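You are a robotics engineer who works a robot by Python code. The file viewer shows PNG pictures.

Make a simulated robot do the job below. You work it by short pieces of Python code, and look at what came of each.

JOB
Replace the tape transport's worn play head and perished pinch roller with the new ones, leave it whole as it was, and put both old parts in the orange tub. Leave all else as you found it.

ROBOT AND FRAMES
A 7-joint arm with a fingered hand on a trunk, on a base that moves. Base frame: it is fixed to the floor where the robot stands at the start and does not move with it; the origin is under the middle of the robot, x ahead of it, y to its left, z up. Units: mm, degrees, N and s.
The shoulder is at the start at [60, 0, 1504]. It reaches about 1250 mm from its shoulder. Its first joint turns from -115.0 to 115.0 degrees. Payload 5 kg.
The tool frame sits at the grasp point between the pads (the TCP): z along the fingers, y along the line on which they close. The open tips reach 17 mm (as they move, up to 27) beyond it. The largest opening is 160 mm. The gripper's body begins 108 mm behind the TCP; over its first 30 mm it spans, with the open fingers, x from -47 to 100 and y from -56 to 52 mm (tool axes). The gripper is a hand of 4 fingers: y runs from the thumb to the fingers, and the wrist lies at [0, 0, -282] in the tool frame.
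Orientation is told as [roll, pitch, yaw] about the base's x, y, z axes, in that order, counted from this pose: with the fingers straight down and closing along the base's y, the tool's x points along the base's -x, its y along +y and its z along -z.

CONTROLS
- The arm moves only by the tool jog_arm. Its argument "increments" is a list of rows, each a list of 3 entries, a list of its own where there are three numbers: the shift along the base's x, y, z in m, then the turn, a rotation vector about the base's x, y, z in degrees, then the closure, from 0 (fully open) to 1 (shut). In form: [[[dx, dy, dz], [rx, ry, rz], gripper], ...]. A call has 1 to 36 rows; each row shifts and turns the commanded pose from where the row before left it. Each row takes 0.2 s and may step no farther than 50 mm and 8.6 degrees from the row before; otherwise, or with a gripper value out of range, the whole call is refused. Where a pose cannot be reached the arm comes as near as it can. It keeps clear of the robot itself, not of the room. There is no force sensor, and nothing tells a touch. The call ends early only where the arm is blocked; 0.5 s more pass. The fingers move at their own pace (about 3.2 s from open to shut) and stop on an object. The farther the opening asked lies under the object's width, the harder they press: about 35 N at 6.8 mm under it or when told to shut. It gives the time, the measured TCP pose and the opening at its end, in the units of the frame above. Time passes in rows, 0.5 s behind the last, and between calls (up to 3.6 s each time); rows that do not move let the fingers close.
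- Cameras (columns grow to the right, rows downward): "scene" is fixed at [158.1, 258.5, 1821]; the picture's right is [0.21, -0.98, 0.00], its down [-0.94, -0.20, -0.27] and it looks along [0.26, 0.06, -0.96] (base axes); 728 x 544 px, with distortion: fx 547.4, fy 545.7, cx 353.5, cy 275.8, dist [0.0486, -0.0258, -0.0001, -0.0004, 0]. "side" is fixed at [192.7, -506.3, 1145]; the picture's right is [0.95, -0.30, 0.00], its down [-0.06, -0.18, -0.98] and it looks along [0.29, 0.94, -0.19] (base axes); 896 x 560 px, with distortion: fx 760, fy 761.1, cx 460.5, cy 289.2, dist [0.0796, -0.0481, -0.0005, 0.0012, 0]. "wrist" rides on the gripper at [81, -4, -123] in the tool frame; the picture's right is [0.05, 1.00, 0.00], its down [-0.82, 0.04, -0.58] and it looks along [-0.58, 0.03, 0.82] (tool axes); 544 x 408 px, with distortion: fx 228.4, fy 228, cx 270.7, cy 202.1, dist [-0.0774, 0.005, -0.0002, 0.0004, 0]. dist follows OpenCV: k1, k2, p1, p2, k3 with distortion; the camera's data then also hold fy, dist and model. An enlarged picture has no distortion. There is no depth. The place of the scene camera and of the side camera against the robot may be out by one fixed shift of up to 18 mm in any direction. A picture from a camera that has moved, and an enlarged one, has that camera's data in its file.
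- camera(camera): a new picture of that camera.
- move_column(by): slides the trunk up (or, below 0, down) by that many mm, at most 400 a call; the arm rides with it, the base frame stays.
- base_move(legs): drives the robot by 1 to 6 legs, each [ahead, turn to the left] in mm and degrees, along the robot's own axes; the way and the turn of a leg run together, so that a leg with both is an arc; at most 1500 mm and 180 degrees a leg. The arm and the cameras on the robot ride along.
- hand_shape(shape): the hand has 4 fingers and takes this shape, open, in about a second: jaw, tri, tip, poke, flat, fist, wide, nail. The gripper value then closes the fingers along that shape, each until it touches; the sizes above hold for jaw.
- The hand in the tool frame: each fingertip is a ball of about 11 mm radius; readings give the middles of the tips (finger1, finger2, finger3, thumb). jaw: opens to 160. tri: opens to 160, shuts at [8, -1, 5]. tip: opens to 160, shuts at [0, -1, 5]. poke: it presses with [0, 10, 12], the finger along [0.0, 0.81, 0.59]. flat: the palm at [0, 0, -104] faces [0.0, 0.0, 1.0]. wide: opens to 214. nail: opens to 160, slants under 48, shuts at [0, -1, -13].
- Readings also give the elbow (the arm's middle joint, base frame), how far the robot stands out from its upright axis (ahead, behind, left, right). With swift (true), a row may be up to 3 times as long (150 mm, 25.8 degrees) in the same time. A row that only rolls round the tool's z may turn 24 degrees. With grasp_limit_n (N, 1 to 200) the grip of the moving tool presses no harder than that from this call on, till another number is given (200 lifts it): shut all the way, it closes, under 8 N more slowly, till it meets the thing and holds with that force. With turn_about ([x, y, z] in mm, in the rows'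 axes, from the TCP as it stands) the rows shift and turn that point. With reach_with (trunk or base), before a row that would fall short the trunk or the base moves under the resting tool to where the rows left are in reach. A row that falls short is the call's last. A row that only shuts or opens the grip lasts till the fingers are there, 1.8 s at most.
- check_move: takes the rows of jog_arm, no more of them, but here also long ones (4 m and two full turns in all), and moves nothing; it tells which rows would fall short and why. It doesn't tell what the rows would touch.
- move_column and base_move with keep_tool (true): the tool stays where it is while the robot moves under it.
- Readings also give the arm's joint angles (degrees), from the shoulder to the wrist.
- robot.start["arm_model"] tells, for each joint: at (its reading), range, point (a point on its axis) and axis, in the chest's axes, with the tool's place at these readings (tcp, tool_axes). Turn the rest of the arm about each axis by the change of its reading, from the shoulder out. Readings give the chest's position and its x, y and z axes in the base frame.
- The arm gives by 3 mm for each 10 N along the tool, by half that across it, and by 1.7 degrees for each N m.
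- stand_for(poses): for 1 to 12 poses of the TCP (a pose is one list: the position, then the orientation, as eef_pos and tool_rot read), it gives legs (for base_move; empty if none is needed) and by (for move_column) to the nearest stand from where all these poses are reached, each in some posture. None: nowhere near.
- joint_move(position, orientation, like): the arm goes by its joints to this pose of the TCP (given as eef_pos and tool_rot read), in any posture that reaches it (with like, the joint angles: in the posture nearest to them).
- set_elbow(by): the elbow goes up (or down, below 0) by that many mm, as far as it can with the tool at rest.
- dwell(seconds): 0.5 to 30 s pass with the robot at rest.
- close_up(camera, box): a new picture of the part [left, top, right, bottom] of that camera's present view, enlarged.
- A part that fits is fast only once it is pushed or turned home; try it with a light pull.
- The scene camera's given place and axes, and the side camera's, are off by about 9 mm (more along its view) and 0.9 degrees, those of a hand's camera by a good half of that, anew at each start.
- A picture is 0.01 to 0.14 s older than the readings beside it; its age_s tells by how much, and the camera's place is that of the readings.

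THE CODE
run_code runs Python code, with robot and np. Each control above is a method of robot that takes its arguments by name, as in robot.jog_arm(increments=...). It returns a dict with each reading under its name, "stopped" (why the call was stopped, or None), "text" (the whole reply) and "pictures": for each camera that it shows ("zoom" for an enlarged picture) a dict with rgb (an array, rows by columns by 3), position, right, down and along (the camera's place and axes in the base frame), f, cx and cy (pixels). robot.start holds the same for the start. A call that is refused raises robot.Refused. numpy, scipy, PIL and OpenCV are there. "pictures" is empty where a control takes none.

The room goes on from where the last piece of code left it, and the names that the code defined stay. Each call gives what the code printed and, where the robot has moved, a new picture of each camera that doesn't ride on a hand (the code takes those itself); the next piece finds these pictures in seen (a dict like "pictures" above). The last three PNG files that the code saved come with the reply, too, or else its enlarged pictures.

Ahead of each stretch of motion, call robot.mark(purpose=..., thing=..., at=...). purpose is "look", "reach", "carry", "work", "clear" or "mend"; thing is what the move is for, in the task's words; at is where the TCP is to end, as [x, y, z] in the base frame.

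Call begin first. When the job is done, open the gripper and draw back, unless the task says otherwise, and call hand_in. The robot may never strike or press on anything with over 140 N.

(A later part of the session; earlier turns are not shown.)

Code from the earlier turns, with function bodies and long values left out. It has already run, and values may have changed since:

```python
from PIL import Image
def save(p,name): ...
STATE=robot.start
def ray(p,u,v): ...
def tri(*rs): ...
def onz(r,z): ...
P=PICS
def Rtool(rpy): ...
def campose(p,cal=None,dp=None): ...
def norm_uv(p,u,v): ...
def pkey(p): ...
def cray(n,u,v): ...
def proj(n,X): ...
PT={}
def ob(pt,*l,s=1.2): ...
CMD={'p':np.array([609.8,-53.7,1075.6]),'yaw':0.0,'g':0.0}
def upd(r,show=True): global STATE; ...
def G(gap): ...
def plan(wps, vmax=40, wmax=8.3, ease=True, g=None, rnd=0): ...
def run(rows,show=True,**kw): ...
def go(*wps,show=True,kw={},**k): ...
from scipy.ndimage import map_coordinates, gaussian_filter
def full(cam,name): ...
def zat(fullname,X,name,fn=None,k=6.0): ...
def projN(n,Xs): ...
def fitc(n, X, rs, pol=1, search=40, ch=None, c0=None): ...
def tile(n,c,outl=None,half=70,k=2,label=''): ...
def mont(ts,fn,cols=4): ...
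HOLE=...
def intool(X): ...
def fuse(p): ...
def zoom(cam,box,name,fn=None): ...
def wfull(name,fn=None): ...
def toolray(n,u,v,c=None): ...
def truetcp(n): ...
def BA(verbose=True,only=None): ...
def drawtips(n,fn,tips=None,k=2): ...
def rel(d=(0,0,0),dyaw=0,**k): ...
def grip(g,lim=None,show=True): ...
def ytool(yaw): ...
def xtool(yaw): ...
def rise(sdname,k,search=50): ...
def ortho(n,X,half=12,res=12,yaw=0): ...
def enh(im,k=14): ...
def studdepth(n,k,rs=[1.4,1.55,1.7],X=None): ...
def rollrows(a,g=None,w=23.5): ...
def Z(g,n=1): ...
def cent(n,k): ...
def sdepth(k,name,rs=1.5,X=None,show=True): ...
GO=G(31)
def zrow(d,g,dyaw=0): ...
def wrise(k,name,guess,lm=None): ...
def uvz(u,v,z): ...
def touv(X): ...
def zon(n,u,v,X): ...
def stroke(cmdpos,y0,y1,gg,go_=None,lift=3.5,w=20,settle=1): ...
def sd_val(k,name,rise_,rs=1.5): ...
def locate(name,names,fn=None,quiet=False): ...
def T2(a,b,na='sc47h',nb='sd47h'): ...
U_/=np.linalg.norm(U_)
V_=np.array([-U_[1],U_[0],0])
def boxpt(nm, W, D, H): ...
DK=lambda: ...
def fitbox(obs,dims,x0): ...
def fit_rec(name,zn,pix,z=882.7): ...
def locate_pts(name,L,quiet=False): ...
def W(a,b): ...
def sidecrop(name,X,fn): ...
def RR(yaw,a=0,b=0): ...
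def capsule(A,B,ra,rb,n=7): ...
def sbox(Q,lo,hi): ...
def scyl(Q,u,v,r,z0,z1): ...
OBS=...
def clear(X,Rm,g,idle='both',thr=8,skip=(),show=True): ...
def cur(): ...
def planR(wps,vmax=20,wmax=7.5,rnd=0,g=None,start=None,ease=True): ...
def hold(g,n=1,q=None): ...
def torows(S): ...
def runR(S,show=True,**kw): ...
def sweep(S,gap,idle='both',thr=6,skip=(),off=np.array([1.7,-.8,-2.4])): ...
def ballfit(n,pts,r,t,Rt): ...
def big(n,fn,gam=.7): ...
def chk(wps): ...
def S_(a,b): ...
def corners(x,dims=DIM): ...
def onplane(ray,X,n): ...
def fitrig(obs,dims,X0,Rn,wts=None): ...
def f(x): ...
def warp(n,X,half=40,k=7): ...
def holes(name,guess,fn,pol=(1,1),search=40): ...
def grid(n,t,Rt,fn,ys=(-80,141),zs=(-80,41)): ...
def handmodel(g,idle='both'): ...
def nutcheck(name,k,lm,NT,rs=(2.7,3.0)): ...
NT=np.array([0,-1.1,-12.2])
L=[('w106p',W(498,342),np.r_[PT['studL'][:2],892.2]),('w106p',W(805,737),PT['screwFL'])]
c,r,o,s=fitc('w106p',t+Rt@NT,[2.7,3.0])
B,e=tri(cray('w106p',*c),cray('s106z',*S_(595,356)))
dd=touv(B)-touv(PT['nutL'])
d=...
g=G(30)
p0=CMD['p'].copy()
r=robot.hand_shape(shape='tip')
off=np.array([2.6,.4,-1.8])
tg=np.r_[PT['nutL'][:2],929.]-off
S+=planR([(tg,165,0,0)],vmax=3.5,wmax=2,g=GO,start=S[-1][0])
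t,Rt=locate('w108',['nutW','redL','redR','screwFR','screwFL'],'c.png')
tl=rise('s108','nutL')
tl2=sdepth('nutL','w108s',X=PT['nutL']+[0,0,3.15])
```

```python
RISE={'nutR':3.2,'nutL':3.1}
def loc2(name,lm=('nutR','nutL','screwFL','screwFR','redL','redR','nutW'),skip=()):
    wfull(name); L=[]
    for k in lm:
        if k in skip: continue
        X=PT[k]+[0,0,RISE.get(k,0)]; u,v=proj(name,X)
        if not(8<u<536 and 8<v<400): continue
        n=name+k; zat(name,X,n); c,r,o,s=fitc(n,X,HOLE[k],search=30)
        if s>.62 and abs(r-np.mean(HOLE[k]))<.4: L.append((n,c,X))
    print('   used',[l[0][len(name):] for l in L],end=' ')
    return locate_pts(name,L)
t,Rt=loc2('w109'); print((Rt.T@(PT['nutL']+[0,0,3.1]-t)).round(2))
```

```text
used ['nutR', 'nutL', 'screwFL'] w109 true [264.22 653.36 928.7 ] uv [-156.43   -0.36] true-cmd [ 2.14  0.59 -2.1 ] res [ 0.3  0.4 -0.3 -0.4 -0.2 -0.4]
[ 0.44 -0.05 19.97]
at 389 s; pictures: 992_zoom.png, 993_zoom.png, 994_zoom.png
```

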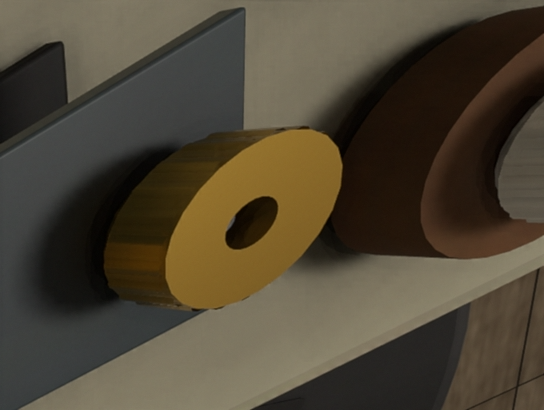

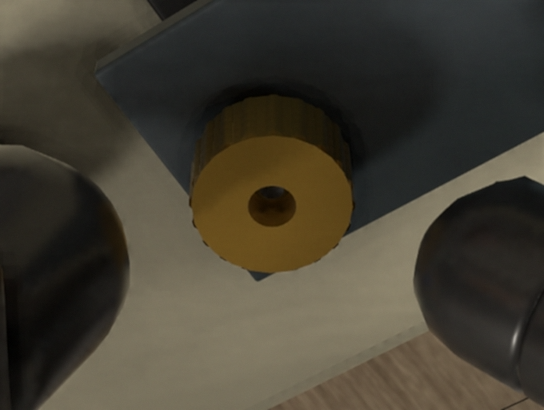

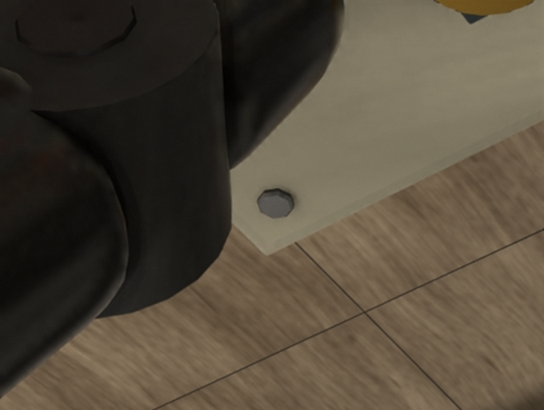

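```python
robot.mark(purpose='work',thing='second brass nut',at=[float(PT['nutL'][0]),float(PT['nutL'][1]),913.3])
cp=np.array([263.0,653.3,CMD['p'][2]-15.4]); gg=G(14)
rows=plan([(cp,165)],vmax=6)+Z(GO)+Z(gg)+zrow([0,0,-.6],gg)+rollrows(-290,gg,w=20)
print(len(rows)); run(rows)
def meas(name,k,guess,rs=1.5):
    t,Rt=loc2(name,skip=(k,))
    X=PT[k]+[0,0,guess]; n=name+k; zat(name,X,n); c,r,o,s=fitc(n,X,HOLE[k],search=45); Y=zon(n,*c,X)
    print('   ',k,'rise',round(Y[2]-PT[k][2],2),'side',(Y-X)[:2].round(2),'in tool',(Rt.T@(Y-t)).round(2),'s',round(s,2))
    tl=sdepth(k,name+'s',rs=rs,X=X); full('side',name+'S'); zat(name+'S',PT[k],name+'Sz')
    zoom('wrist',[205,160,345,240],name+'p')
    a=np.array(Image.fromarray(P[name+'p']['rgb']).resize((544,311))); b=warp(name+'Sz',PT[k]-[0,0,4],half=60)[:,:,:]
    canvas=np.zeros((600,1144,3),np.uint8); canvas[:311,:544]=a; canvas[315:595,:280]=tl; canvas[:,544:]=b; Image.fromarray(canvas).save('a.png')
    return t,Rt
t,Rt=meas('w110','nutL',2.5)
```

```text
24
t 395.5 pos [265.3, 653.2, 913.0] rot [0.1, 0.1, -125.0] gap 16.1 stop None | cmd [263.  653.3 914.8] -125.0 0.912
   tips [[30.2, 95.8, 3.7], [-0.2, 17.1, 5.9], [-30.1, 93.3, 4.5], [0.0, -19.8, 4.3]] J [-96.0, 79.1, -33.1, 88.2, 68.0, 35.3, 60.5] elb [35.4, 494.4, 1561.3]
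   used ['screwFL', 'redL'] w110 true [264.73 653.45 911.98] uv [-156.34    0.14] true-cmd [ 1.73  0.15 -2.82] res [-0.1 -0.5  0.   0.2]
    nutL rise 2.49 side [-0.09  0.05] in tool [-0.26  0.02  3.86] s 0.46
w110s nutL stud depth 3.46 contrast 14.9 hole r 2.87
at 396 s; pictures: scene, side, a.png
```

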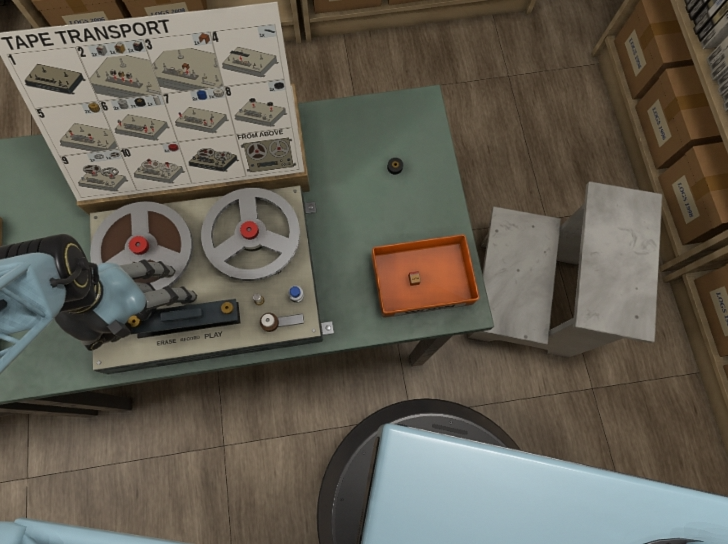

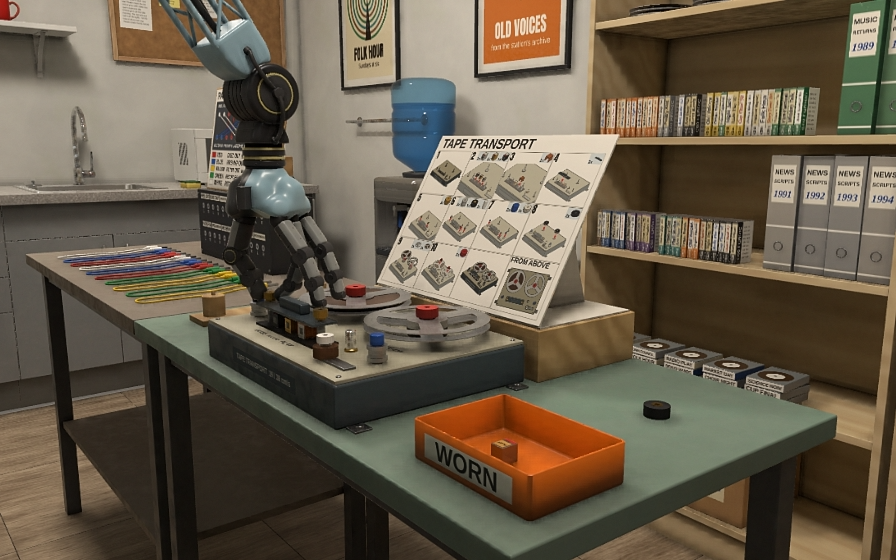

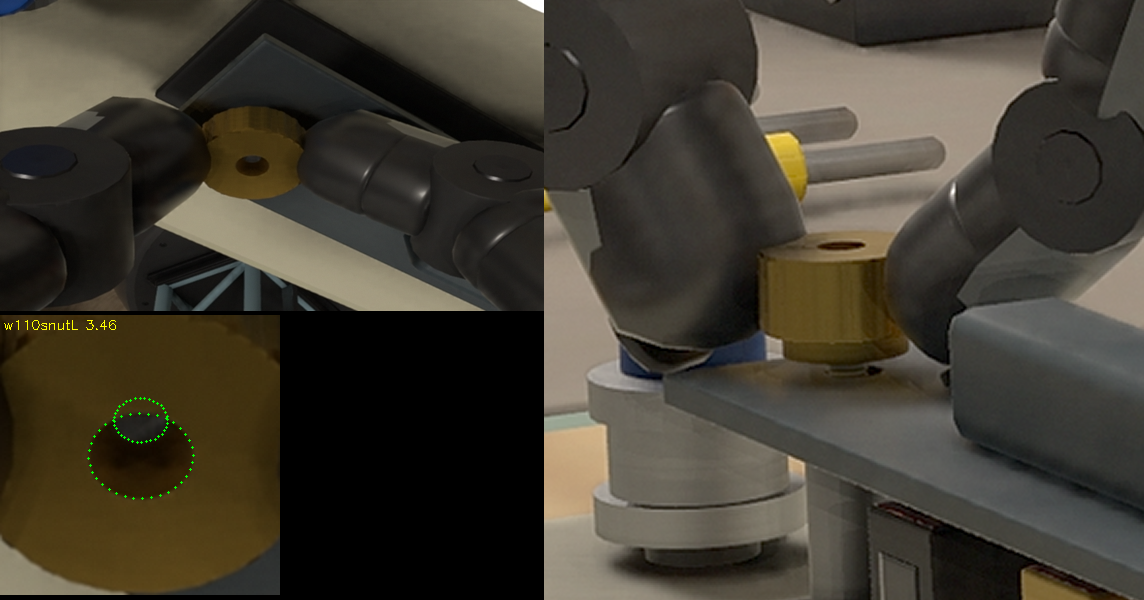

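```python
cp=np.array([263.0,653.2,915.0])
stroke(cp,165,-125,gg,w=20)
t,Rt=meas('w111','nutL',1.85)
assert abs(STATE['finger_gap']-17)<3.5
stroke(cp-[0,0,.2],165,-125,gg,w=20)
t,Rt=meas('w112','nutL',1.2)
```

```text
t 405.2 pos [265.5, 652.5, 912.2] rot [0.3, -0.1, -124.7] gap 15.1 stop None | cmd [263.  653.2 915. ] -125.0 0.912
   tips [[30.2, 95.8, 3.7], [-0.2, 17.1, 5.9], [-30.2, 95.1, 4.4], [-0.2, -21.3, 3.7]] J [-94.4, 78.3, -30.8, 88.0, 64.7, 33.5, 61.8] elb [40.8, 497.6, 1568.2]
   used ['screwFL', 'redL'] w111 true [264.76 653.27 912.84] uv [-156.16    0.11] true-cmd [ 1.76  0.07 -2.16] res [-0.2  0.1  0.  -0. ]
    nutL rise 1.81 side [ 0.01 -0.01] in tool [-0.11 -0.02  5.4 ] s 0.48
w111s nutL stud depth 2.84 contrast 20.9 hole r 2.87
t 414.7 pos [264.4, 652.5, 912.5] rot [0.0, 0.1, -125.1] gap 16.0 stop None | cmd [263.  653.2 914.8] -125.0 0.912
   tips [[29.8, 101.5, 2.3], [-0.2, 17.1, 5.9], [-30.2, 93.8, 5.5], [-0.2, -21.3, 3.7]] J [-94.4, 78.4, -30.7, 88.0, 65.3, 33.2, 61.7] elb [40.8, 497.6, 1568.2]
   used ['screwFL', 'redL'] w112 true [264.97 653.33 912.13] uv [-156.14    0.32] true-cmd [ 1.97  0.13 -2.67] res [-0.1 -0.4  0.1  0.1]
    nutL rise 1.05 side [ 0.12 -0.08] in tool [-0.3  -0.    5.45] s 0.52
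w112s nutL stud depth 2.22 contrast 22.5 hole r 2.87
at 415 s; pictures: scene, side, a.png
```

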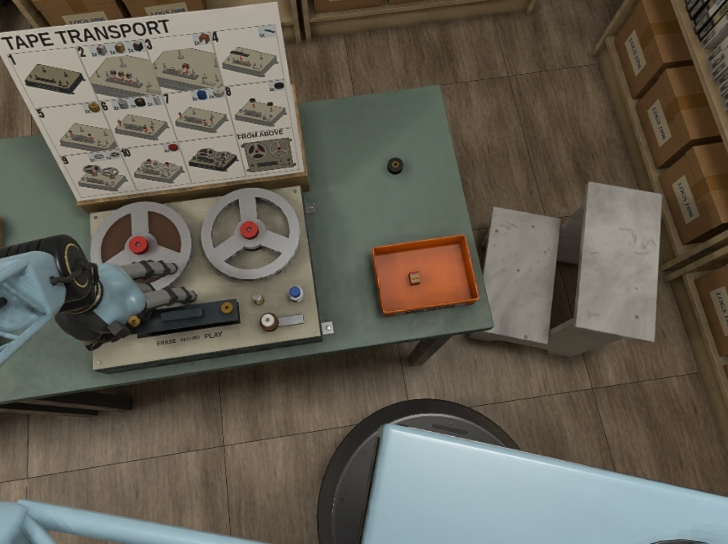

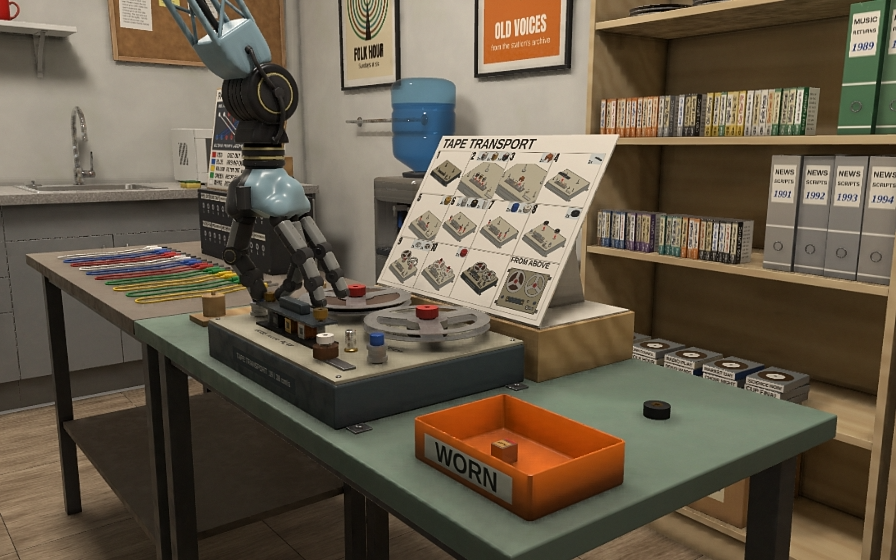

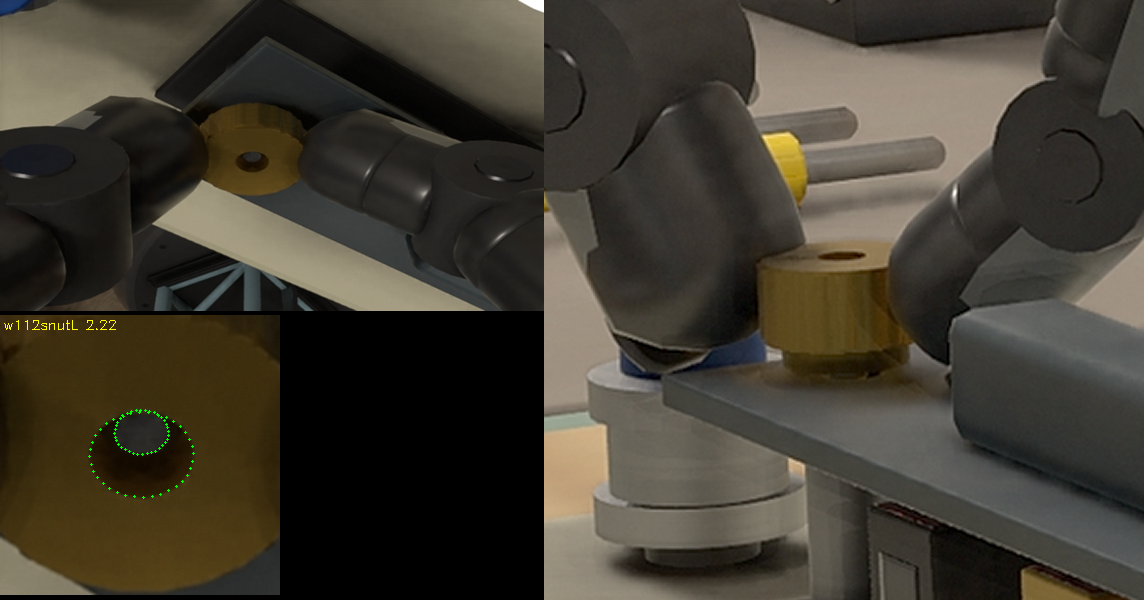

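```python
stroke(cp-[0,0,.4],165,-125,gg,w=20)
t,Rt=meas('w113','nutL',.6)
```

```text
t 424.2 pos [264.1, 654.0, 912.5] rot [0.1, 0.0, -124.9] gap 14.2 stop None | cmd [263.  653.2 914.6] -125.0 0.912
   tips [[30.0, 124.6, -14.9], [0.2, 17.7, 5.6], [-30.2, 125.1, -15.3], [-0.5, -19.9, 4.2]] J [-94.8, 78.4, -31.3, 88.0, 65.5, 33.8, 61.7] elb [35.9, 498.4, 1567.8]
   used ['screwFL', 'redL'] w113 true [264.82 653.98 912.52] uv [-156.81    0.41] true-cmd [ 1.82  0.78 -2.08] res [ 0.  -0.3  0.2  0.2]
    nutL rise 0.77 side [ 0.12 -0.08] in tool [-0.73  0.49  6.12] s 0.56
w113s nutL stud depth 1.86 contrast 29.9 hole r 2.88
at 424 s; pictures: scene, side, a.png
```

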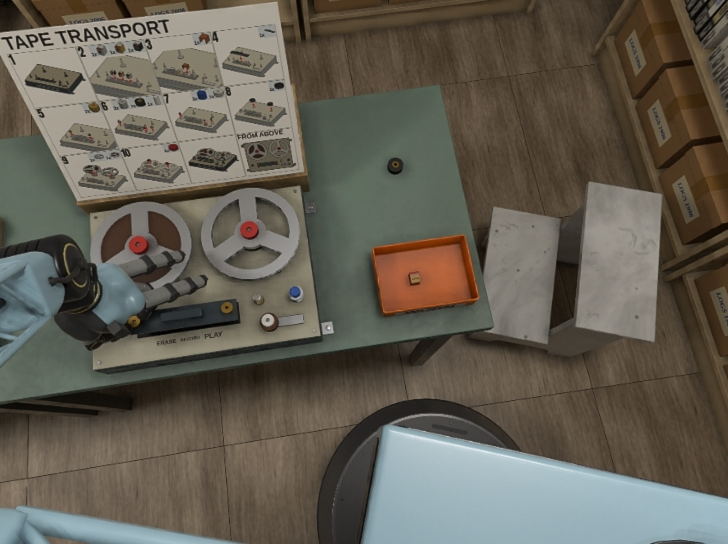

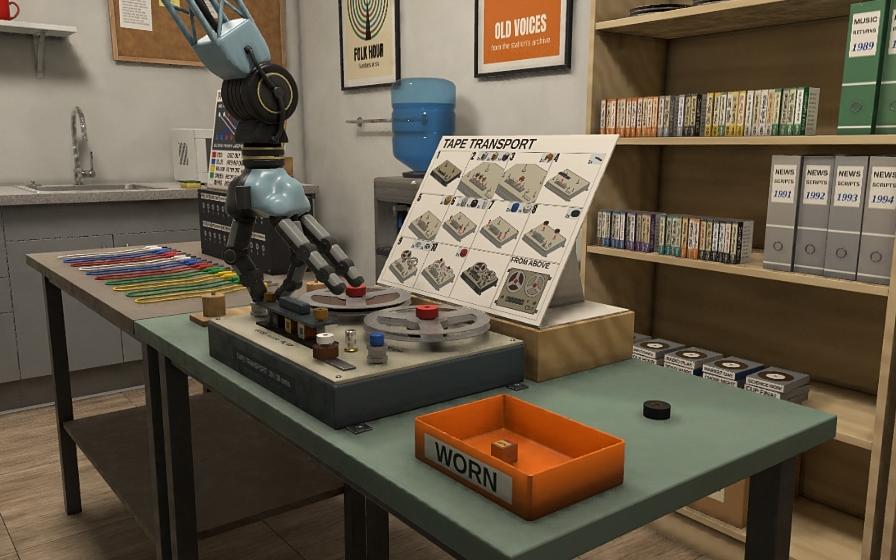

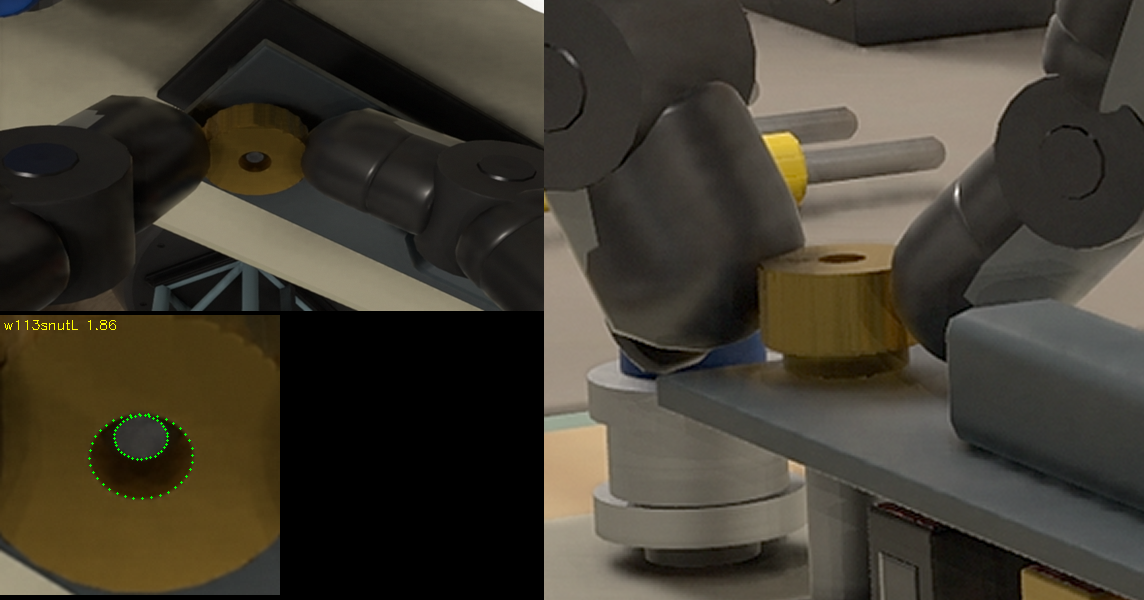

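```python
zoom('wrist',[225,165,320,236],'w113q'); big('w113q','a.png',.55)
def sidebig(n,X,fn,half=75):
    c=proj(n,X); im=Image.fromarray((255*(P[n]['rgb']/255.)**.55).astype(np.uint8))
    im.transform((1200,900),Image.EXTENT,(c[0]+.5-half*4/3,c[1]+.5-half,c[0]+.5+half*4/3,c[1]+.5+half),Image.BICUBIC).save(fn)
sidebig('w113Sz',PT['nutL']-[0,0,5],'b.png',half=90); sidebig('w112Sz',PT['nutL']-[0,0,5],'c.png',half=90)
```

```text
at 424 s; pictures: a.png, b.png, c.png
```

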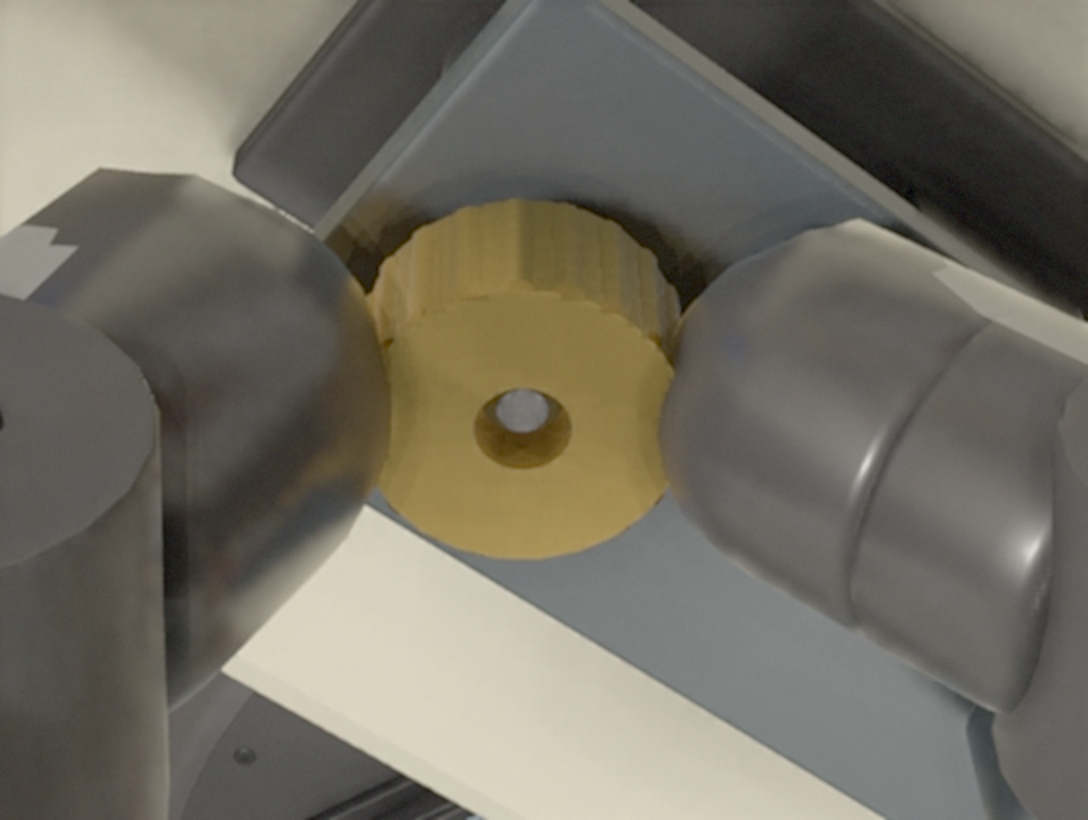

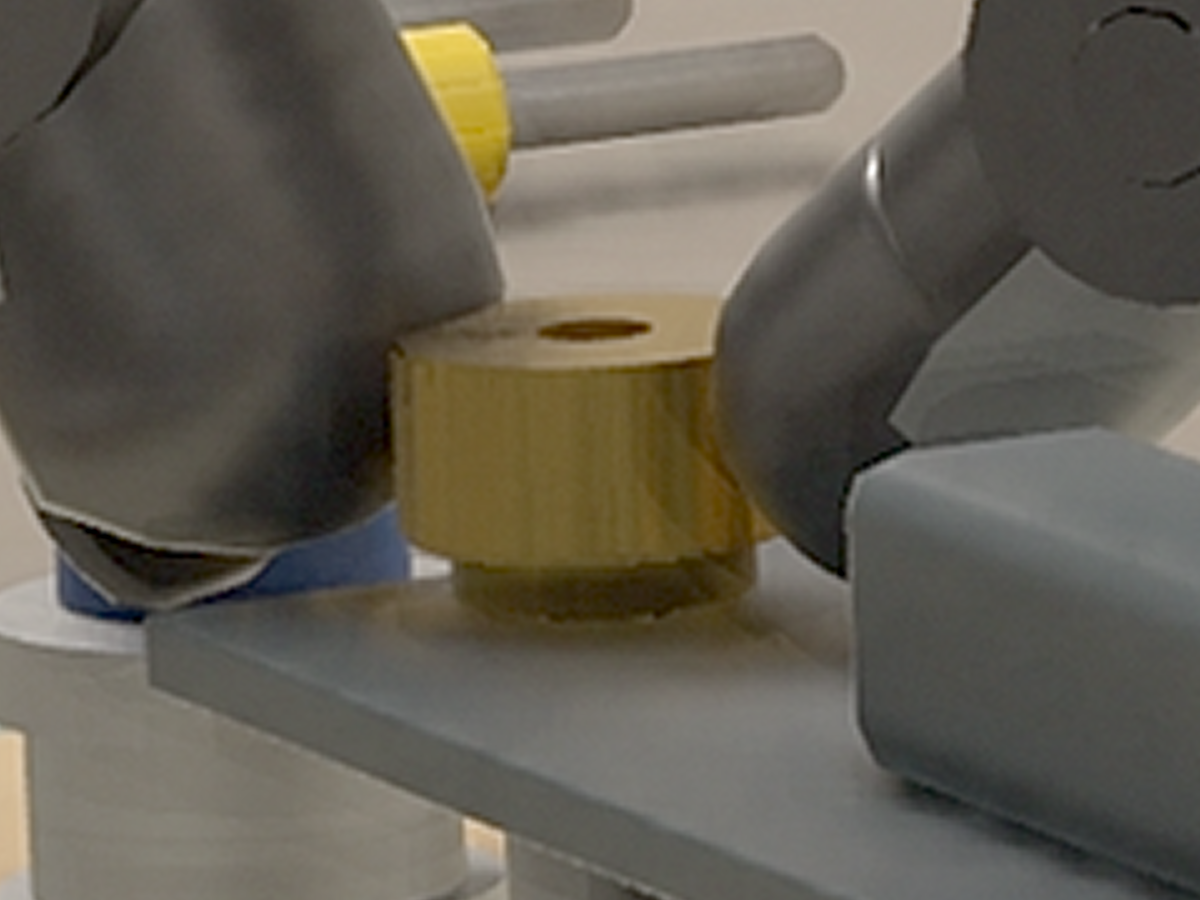

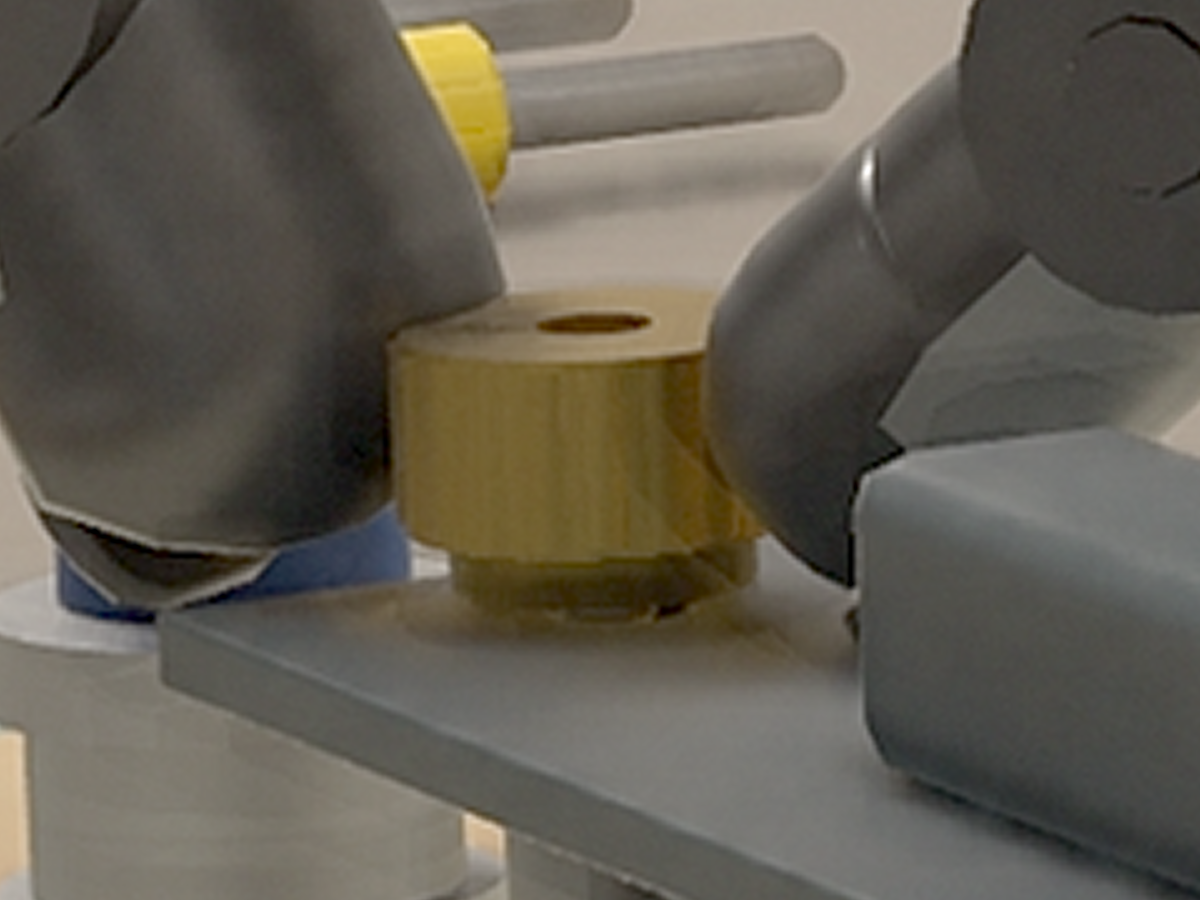

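```python
def stroke2(cmdpos,y0,y1,gg,lim,w=20,lift=3.5,go_=None):
    go_=GO if go_ is None else go_
    cmdpos=np.array(cmdpos,float); s=np.sign(y0-CMD['yaw']); up=cmdpos+[0,0,lift]-CMD['p']
    a=Z(go_)+zrow(up,go_,5*s)+rollrows(y0-CMD['yaw']-13*s,go_,w=23.5)+zrow([0,0,-lift*.7],go_,6*s)+zrow([0,0,-lift*.3],go_,2*s)+Z(go_,1)+Z(gg)
    b=rollrows(y1-y0,gg,w=w)
    if len(a+b)<=36: return run(a+b,grasp_limit_n=lim)
    run(a,True,grasp_limit_n=lim); assert abs(STATE['eef_pos'][2]-(cmdpos[2]-2.4))<3.2, STATE['eef_pos']
    return run(b)
stroke2([263.0,653.1,915.15],165,-125,G(13),15)
t,Rt=meas('w114','nutL',.3)
```

```text
t 433.3 pos [264.9, 652.6, 911.6] rot [0.1, 0.0, -125.3] gap 16.3 stop None | cmd [263.  653.1 915.2] -125.0 0.919
   tips [[30.0, 94.2, 5.3], [0.2, 15.5, 6.1], [-30.3, 104.0, 1.0], [1.1, -19.8, 3.4]] J [-94.8, 78.4, -31.5, 88.2, 65.9, 34.0, 61.8] elb [37.8, 497.3, 1566.8]
   used ['screwFL', 'redL'] w114 true [264.94 653.24 911.93] uv [-156.07    0.27] true-cmd [ 1.94  0.14 -3.22] res [-0.1 -0.1  0.1  0.1]
    nutL rise 0.16 side [ 0.02 -0.02] in tool [-0.22 -0.15  6.15] s 0.53
w114s nutL stud depth 1.3 contrast 22.7 hole r 2.85
at 433 s; pictures: scene, side, a.png
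```

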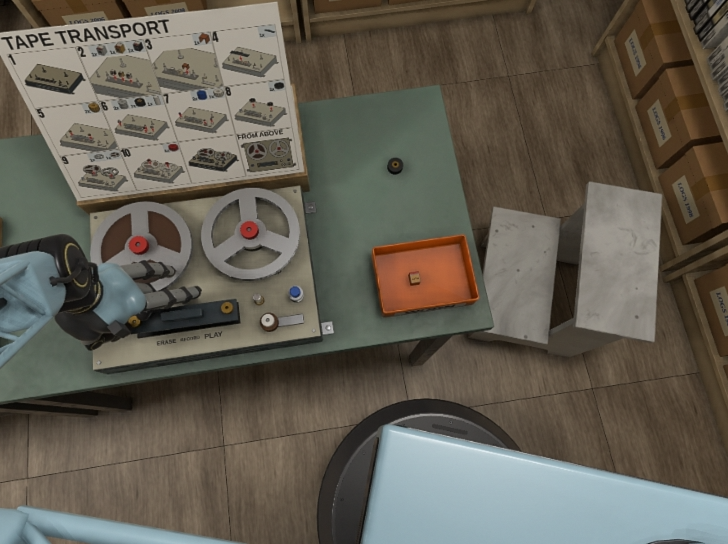

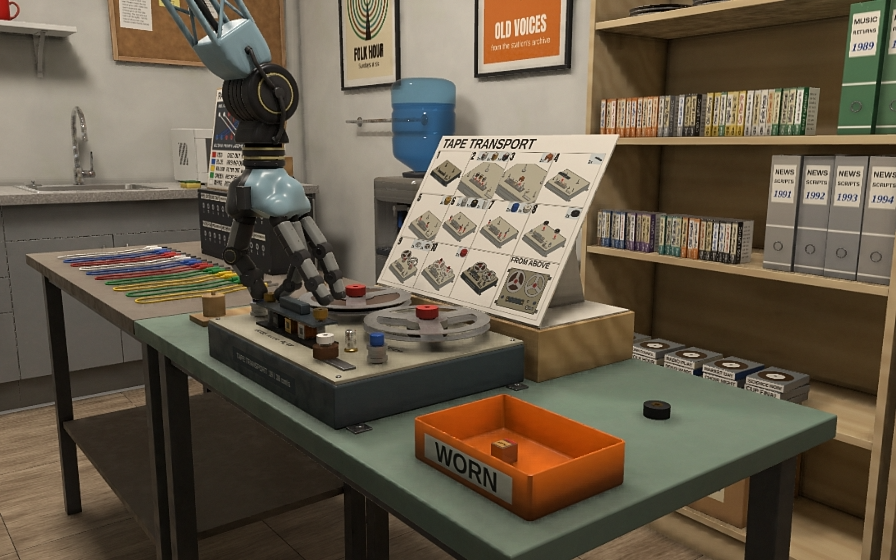

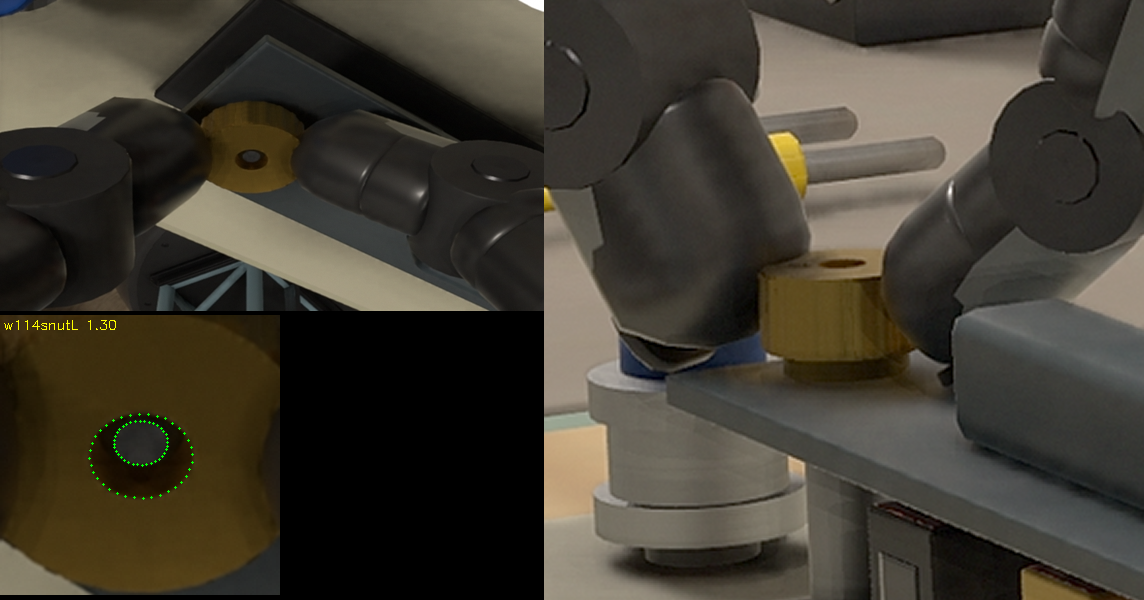

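```python
stroke2([263.0,653.1,915.0],165,-70,G(13),20,w=17)
t,Rt=meas('w115','nutL',0)
```

```text
t 442.8 pos [266.2, 654.3, 918.5] rot [0.5, 0.4, -70.3] gap 14.2 stop None | cmd [263.  653.1 915. ] -70.0 0.919
   tips [[30.0, 94.2, 5.3], [0.2, 10.0, 3.2], [-29.8, 94.7, 4.8], [-0.3, -12.1, 0.0]] J [-89.2, 75.4, -23.4, 88.4, 54.7, 27.7, 12.4] elb [78.1, 493.2, 1594.4]
   used ['nutR', 'screwFL', 'screwFR', 'nutW'] w115 true [266.79 654.23 918.03] uv [-156.35    2.35] true-cmd [3.79 1.13 3.03] res [-0.3  0.1  0.  -0.   0.3  0.   0.3 -0.2]
    nutL rise 1.0 side [2.61 1.16] in tool [-0.15  0.4  11.41] s 0.56
w115s nutL stud depth -0.5 contrast 0 hole r 0.28
at 443 s; pictures: scene, side, a.png
```

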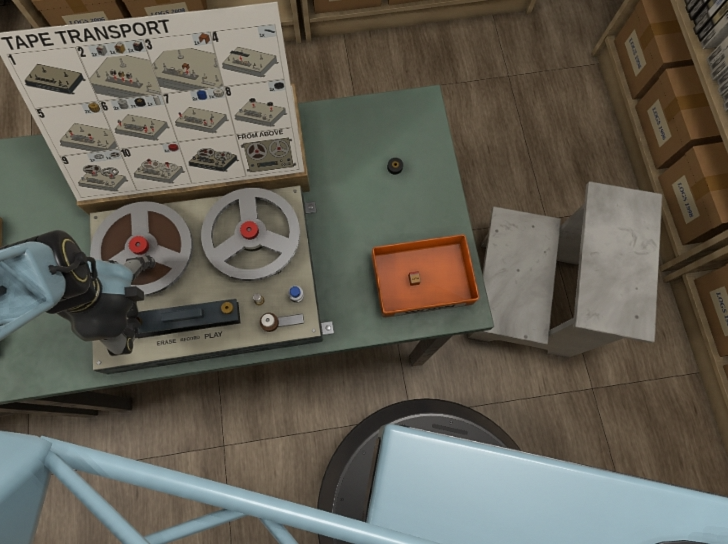

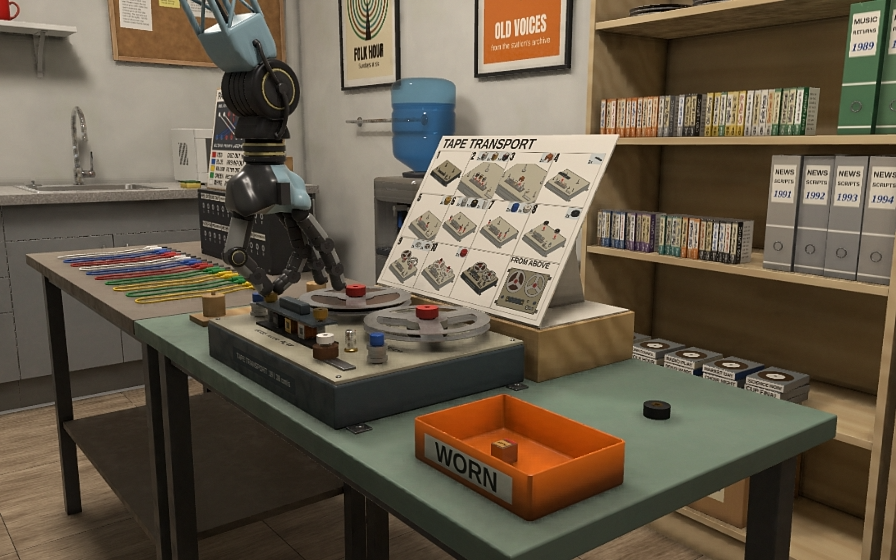

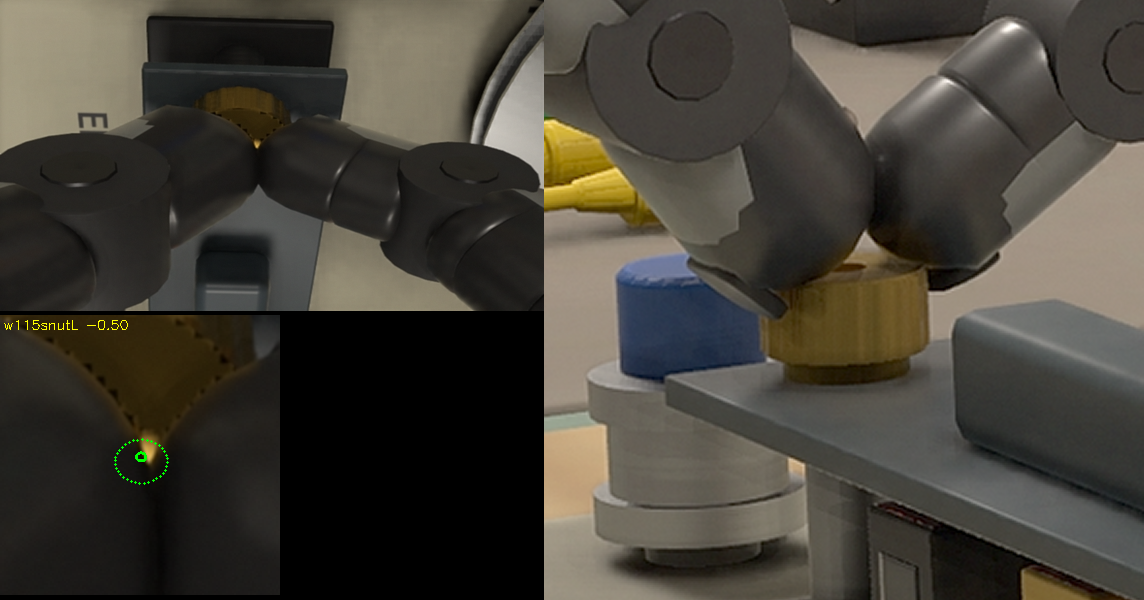

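```python
robot.mark(purpose='clear',thing='second brass nut',at=[float(x) for x in PT['nutL']+[0,0,20]])
run(zrow([0,0,5],GO)+zrow([0,0,5],GO)+zrow([0,0,2],GO)+Z(GO))
t,Rt=meas('w116','nutL',0)
full('side','s116'); tl=rise('s116','nutL')
print([k for k in P if 'nutL' in k and P[k]['cam']=='wrist'][:40])
```

```text
t 444.0 pos [264.6, 653.7, 925.0] rot [0.4, 0.1, -69.9] gap 30.6 stop None | cmd [263.  653.1 927. ] -70.0 0.806
   tips [[30.3, 124.2, -14.9], [0.3, 26.1, 6.3], [-29.8, 125.1, -14.9], [0.6, -28.6, 4.1]] J [-89.4, 74.5, -23.4, 89.2, 54.2, 27.9, 12.4] elb [78.5, 490.2, 1599.7]
   used ['nutR', 'screwFL', 'screwFR', 'redL', 'nutW'] w116 true [264.57 653.06 925.  ] uv [-156.03   -0.14] true-cmd [ 1.57 -0.04 -2.  ] res [-0.1  0.1 -0.1 -0.2  0.3  0.  -0.1  0.5  0.4 -0.3]
    nutL rise -0.42 side [0.01 0.  ] in tool [ 0.02  0.   19.79] s 1.69
w116s nutL stud depth 0.88 contrast 124.1 hole r 2.84
nutL rise [-0.03  0.    0.05] score 1.18
['w3nutL', 'w4nutL', 'w14nutL', 'w15nutL', 'w16bnutL', 'w17nutL', 'w18nutL', 'w20nutL', 'w21nutL', 'w22nutL', 'w22cnutL', 'w23_0nutL', 'w27nutL', 'w27bnutL', 'w28nutL', 'w30nutL', 'w34nutL', 'w34bnutL', 'w35nutL', 'w35bnutL', 'w36nutL', 'w37nutL', 'w37bnutL', 'w38_0nutL', 'w38b0nutL', 'w38_1nutL', 'w38b1nutL', 'w39_0nutL', 'w39b0nutL', 'w39_1nutL', 'w39b1nutL', 'w108snutL', 'w109nutL', 'w110nutL', 'w110snutL', 'w111nutL', 'w111snutL', 'w112nutL', 'w112snutL', 'w113nutL']
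at 444 s; pictures: scene, side, a.png
```

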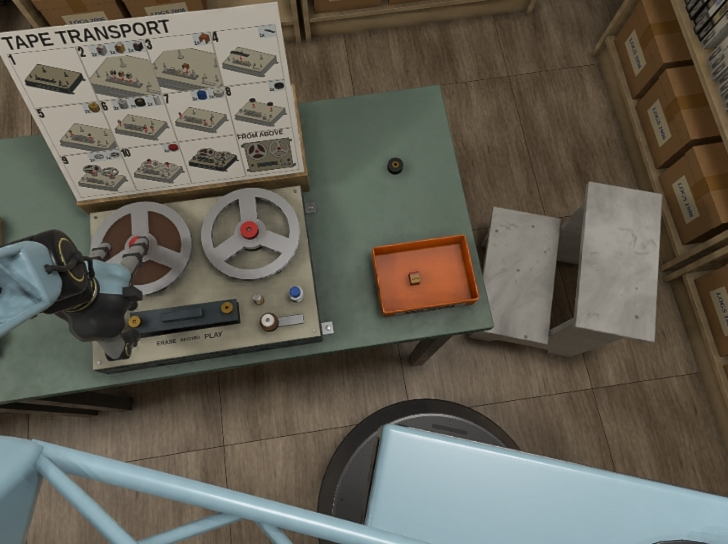

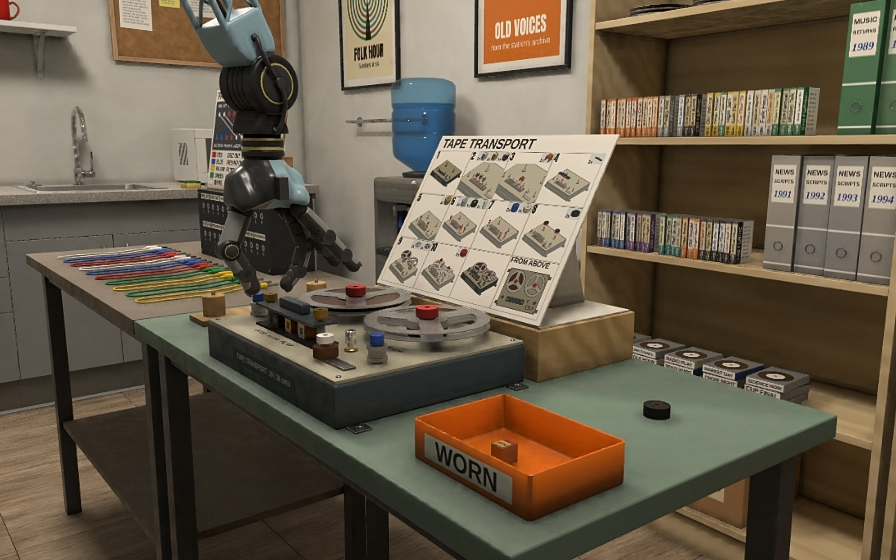

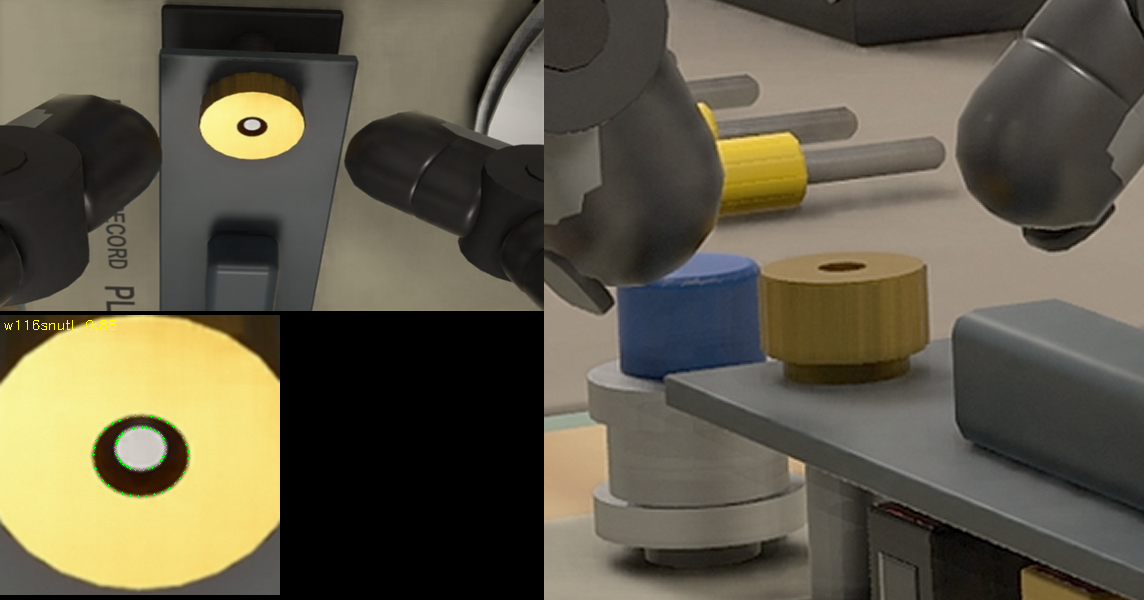

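```python
def vshift(n0,n1,X,w=9,h=2.6):
    def patch(n,dz=0):
        p=P[n]; im=p['rgb'].astype(float); im=gaussian_filter(im[...,0]-.6*im[...,2],.7)
        o,d=cray(n,*proj(n,X)); r=np.cross(d,[0,0,1]); r/=np.linalg.norm(r)
        a,b=np.meshgrid(np.arange(-w,w,.15),np.arange(-h,h,.1)); Q=X+a.reshape(-1,1)*r+(b.reshape(-1,1)+dz)*np.array([0,0,1.])
        q=projN(n,Q); v=map_coordinates(im,[q[:,1],q[:,0]],order=3).reshape(a.shape); v=np.gradient(v,axis=0); v=np.abs(v); return (v-v.mean())/v.std()
    A=patch(n0); dz=np.arange(-.8,.8,.01); sc=[(A*patch(n1,z)).mean() for z in dz]; return round(dz[int(np.argmax(sc))],2),round(max(sc),2)
for n0 in('sd6nutL','sd7nutL','sd14nutL'): print(n0,'nut',vshift(n0,'s116nutL',PT['nutL']),'blue ref',vshift(n0,'s116nutL',uvz(-212,15,884),w=6,h=6))
Image.fromarray(np.hstack([warp('sd14nutL',PT['nutL']-[0,0,5]),warp('s116nutL',PT['nutL']-[0,0,5])])).save('a.png')
```

```text
sd6nutL nut (np.float64(-0.02), np.float64(0.99)) blue ref (np.float64(-0.14), np.float64(0.95))
sd7nutL nut (np.float64(0.03), np.float64(0.99)) blue ref (np.float64(-0.09), np.float64(0.94))
sd14nutL nut (np.float64(0.03), np.float64(0.92)) blue ref (np.float64(-0.14), np.float64(0.88))
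at 444 s; pictures: a.png
```

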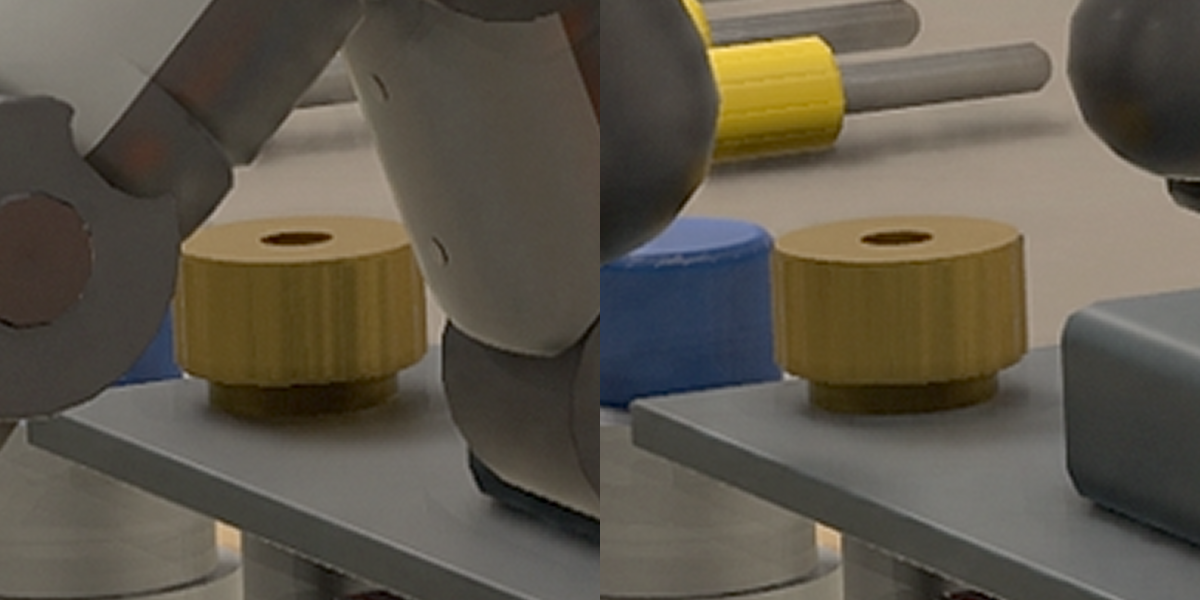

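```python
RISE['nutL']=0; OBS['nutL']=('c',-155.8,0,10,892,905.7)
print(STATE["joints allow a turn about the tool's z of"])
for y in(-10,-16,-22,-150,-175,-200,-255,-280,-295,-305,-312): print(y,end=' '); clear(np.r_[PT['nutR'][:2],912.3],RR(y),20,thr=7,skip=('studR','nutR','cover','postR'))
cpR=np.array([317.6,507.0,915.5])
for yend in(-255,-275,-295):
    rows=torows([(np.r_[cpR+[0,0,30],-16,0,0],GO),(np.r_[cpR,-16,0,0],GO)])+rollrows(yend+16,GO,w=20)
    print(yend,robot.check_move(increments=rows)['text'][:260])
```

```text
[120.0, -270.0]
-10 [(2.4, 'idle+1', 'handle')]
-16 []
-22 []
-150 [(6.5, 'thumb', 'handle')]
-175 [(5.6, 'idle+1', 'blueR')]
-200 []
-255 []
-280 []
-295 []
-305 []
-312 [(-2.2, 'idle-1', 'handle')]
-255 every row is in reach
fingertips at the last pose, as now bent (base frame): [[207.0, 445.0, 929.0], [294.0, 500.0, 907.0], [191.0, 503.0, 929.0], [348.0, 514.0, 909.0]]
-275 would fall short: row 17 (row 17: joint 7 at its end (1 is at the shoulder); short by 0.0 mm and 5.0 degrees; another posture of the arm reaches the last pose; with reach_with the robot looks for a place from which the rows are in reach)
fingertips at the last
-295 would fall short: row 17, 18 (row 17: joint 7 at its end (1 is at the shoulder); short by 1.0 mm and 16.0 degrees; another posture of the arm reaches the last pose; with reach_with the robot looks for a place from which the rows are in reach)
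fingertips at the
at 444 s; pictures: scene, side
```

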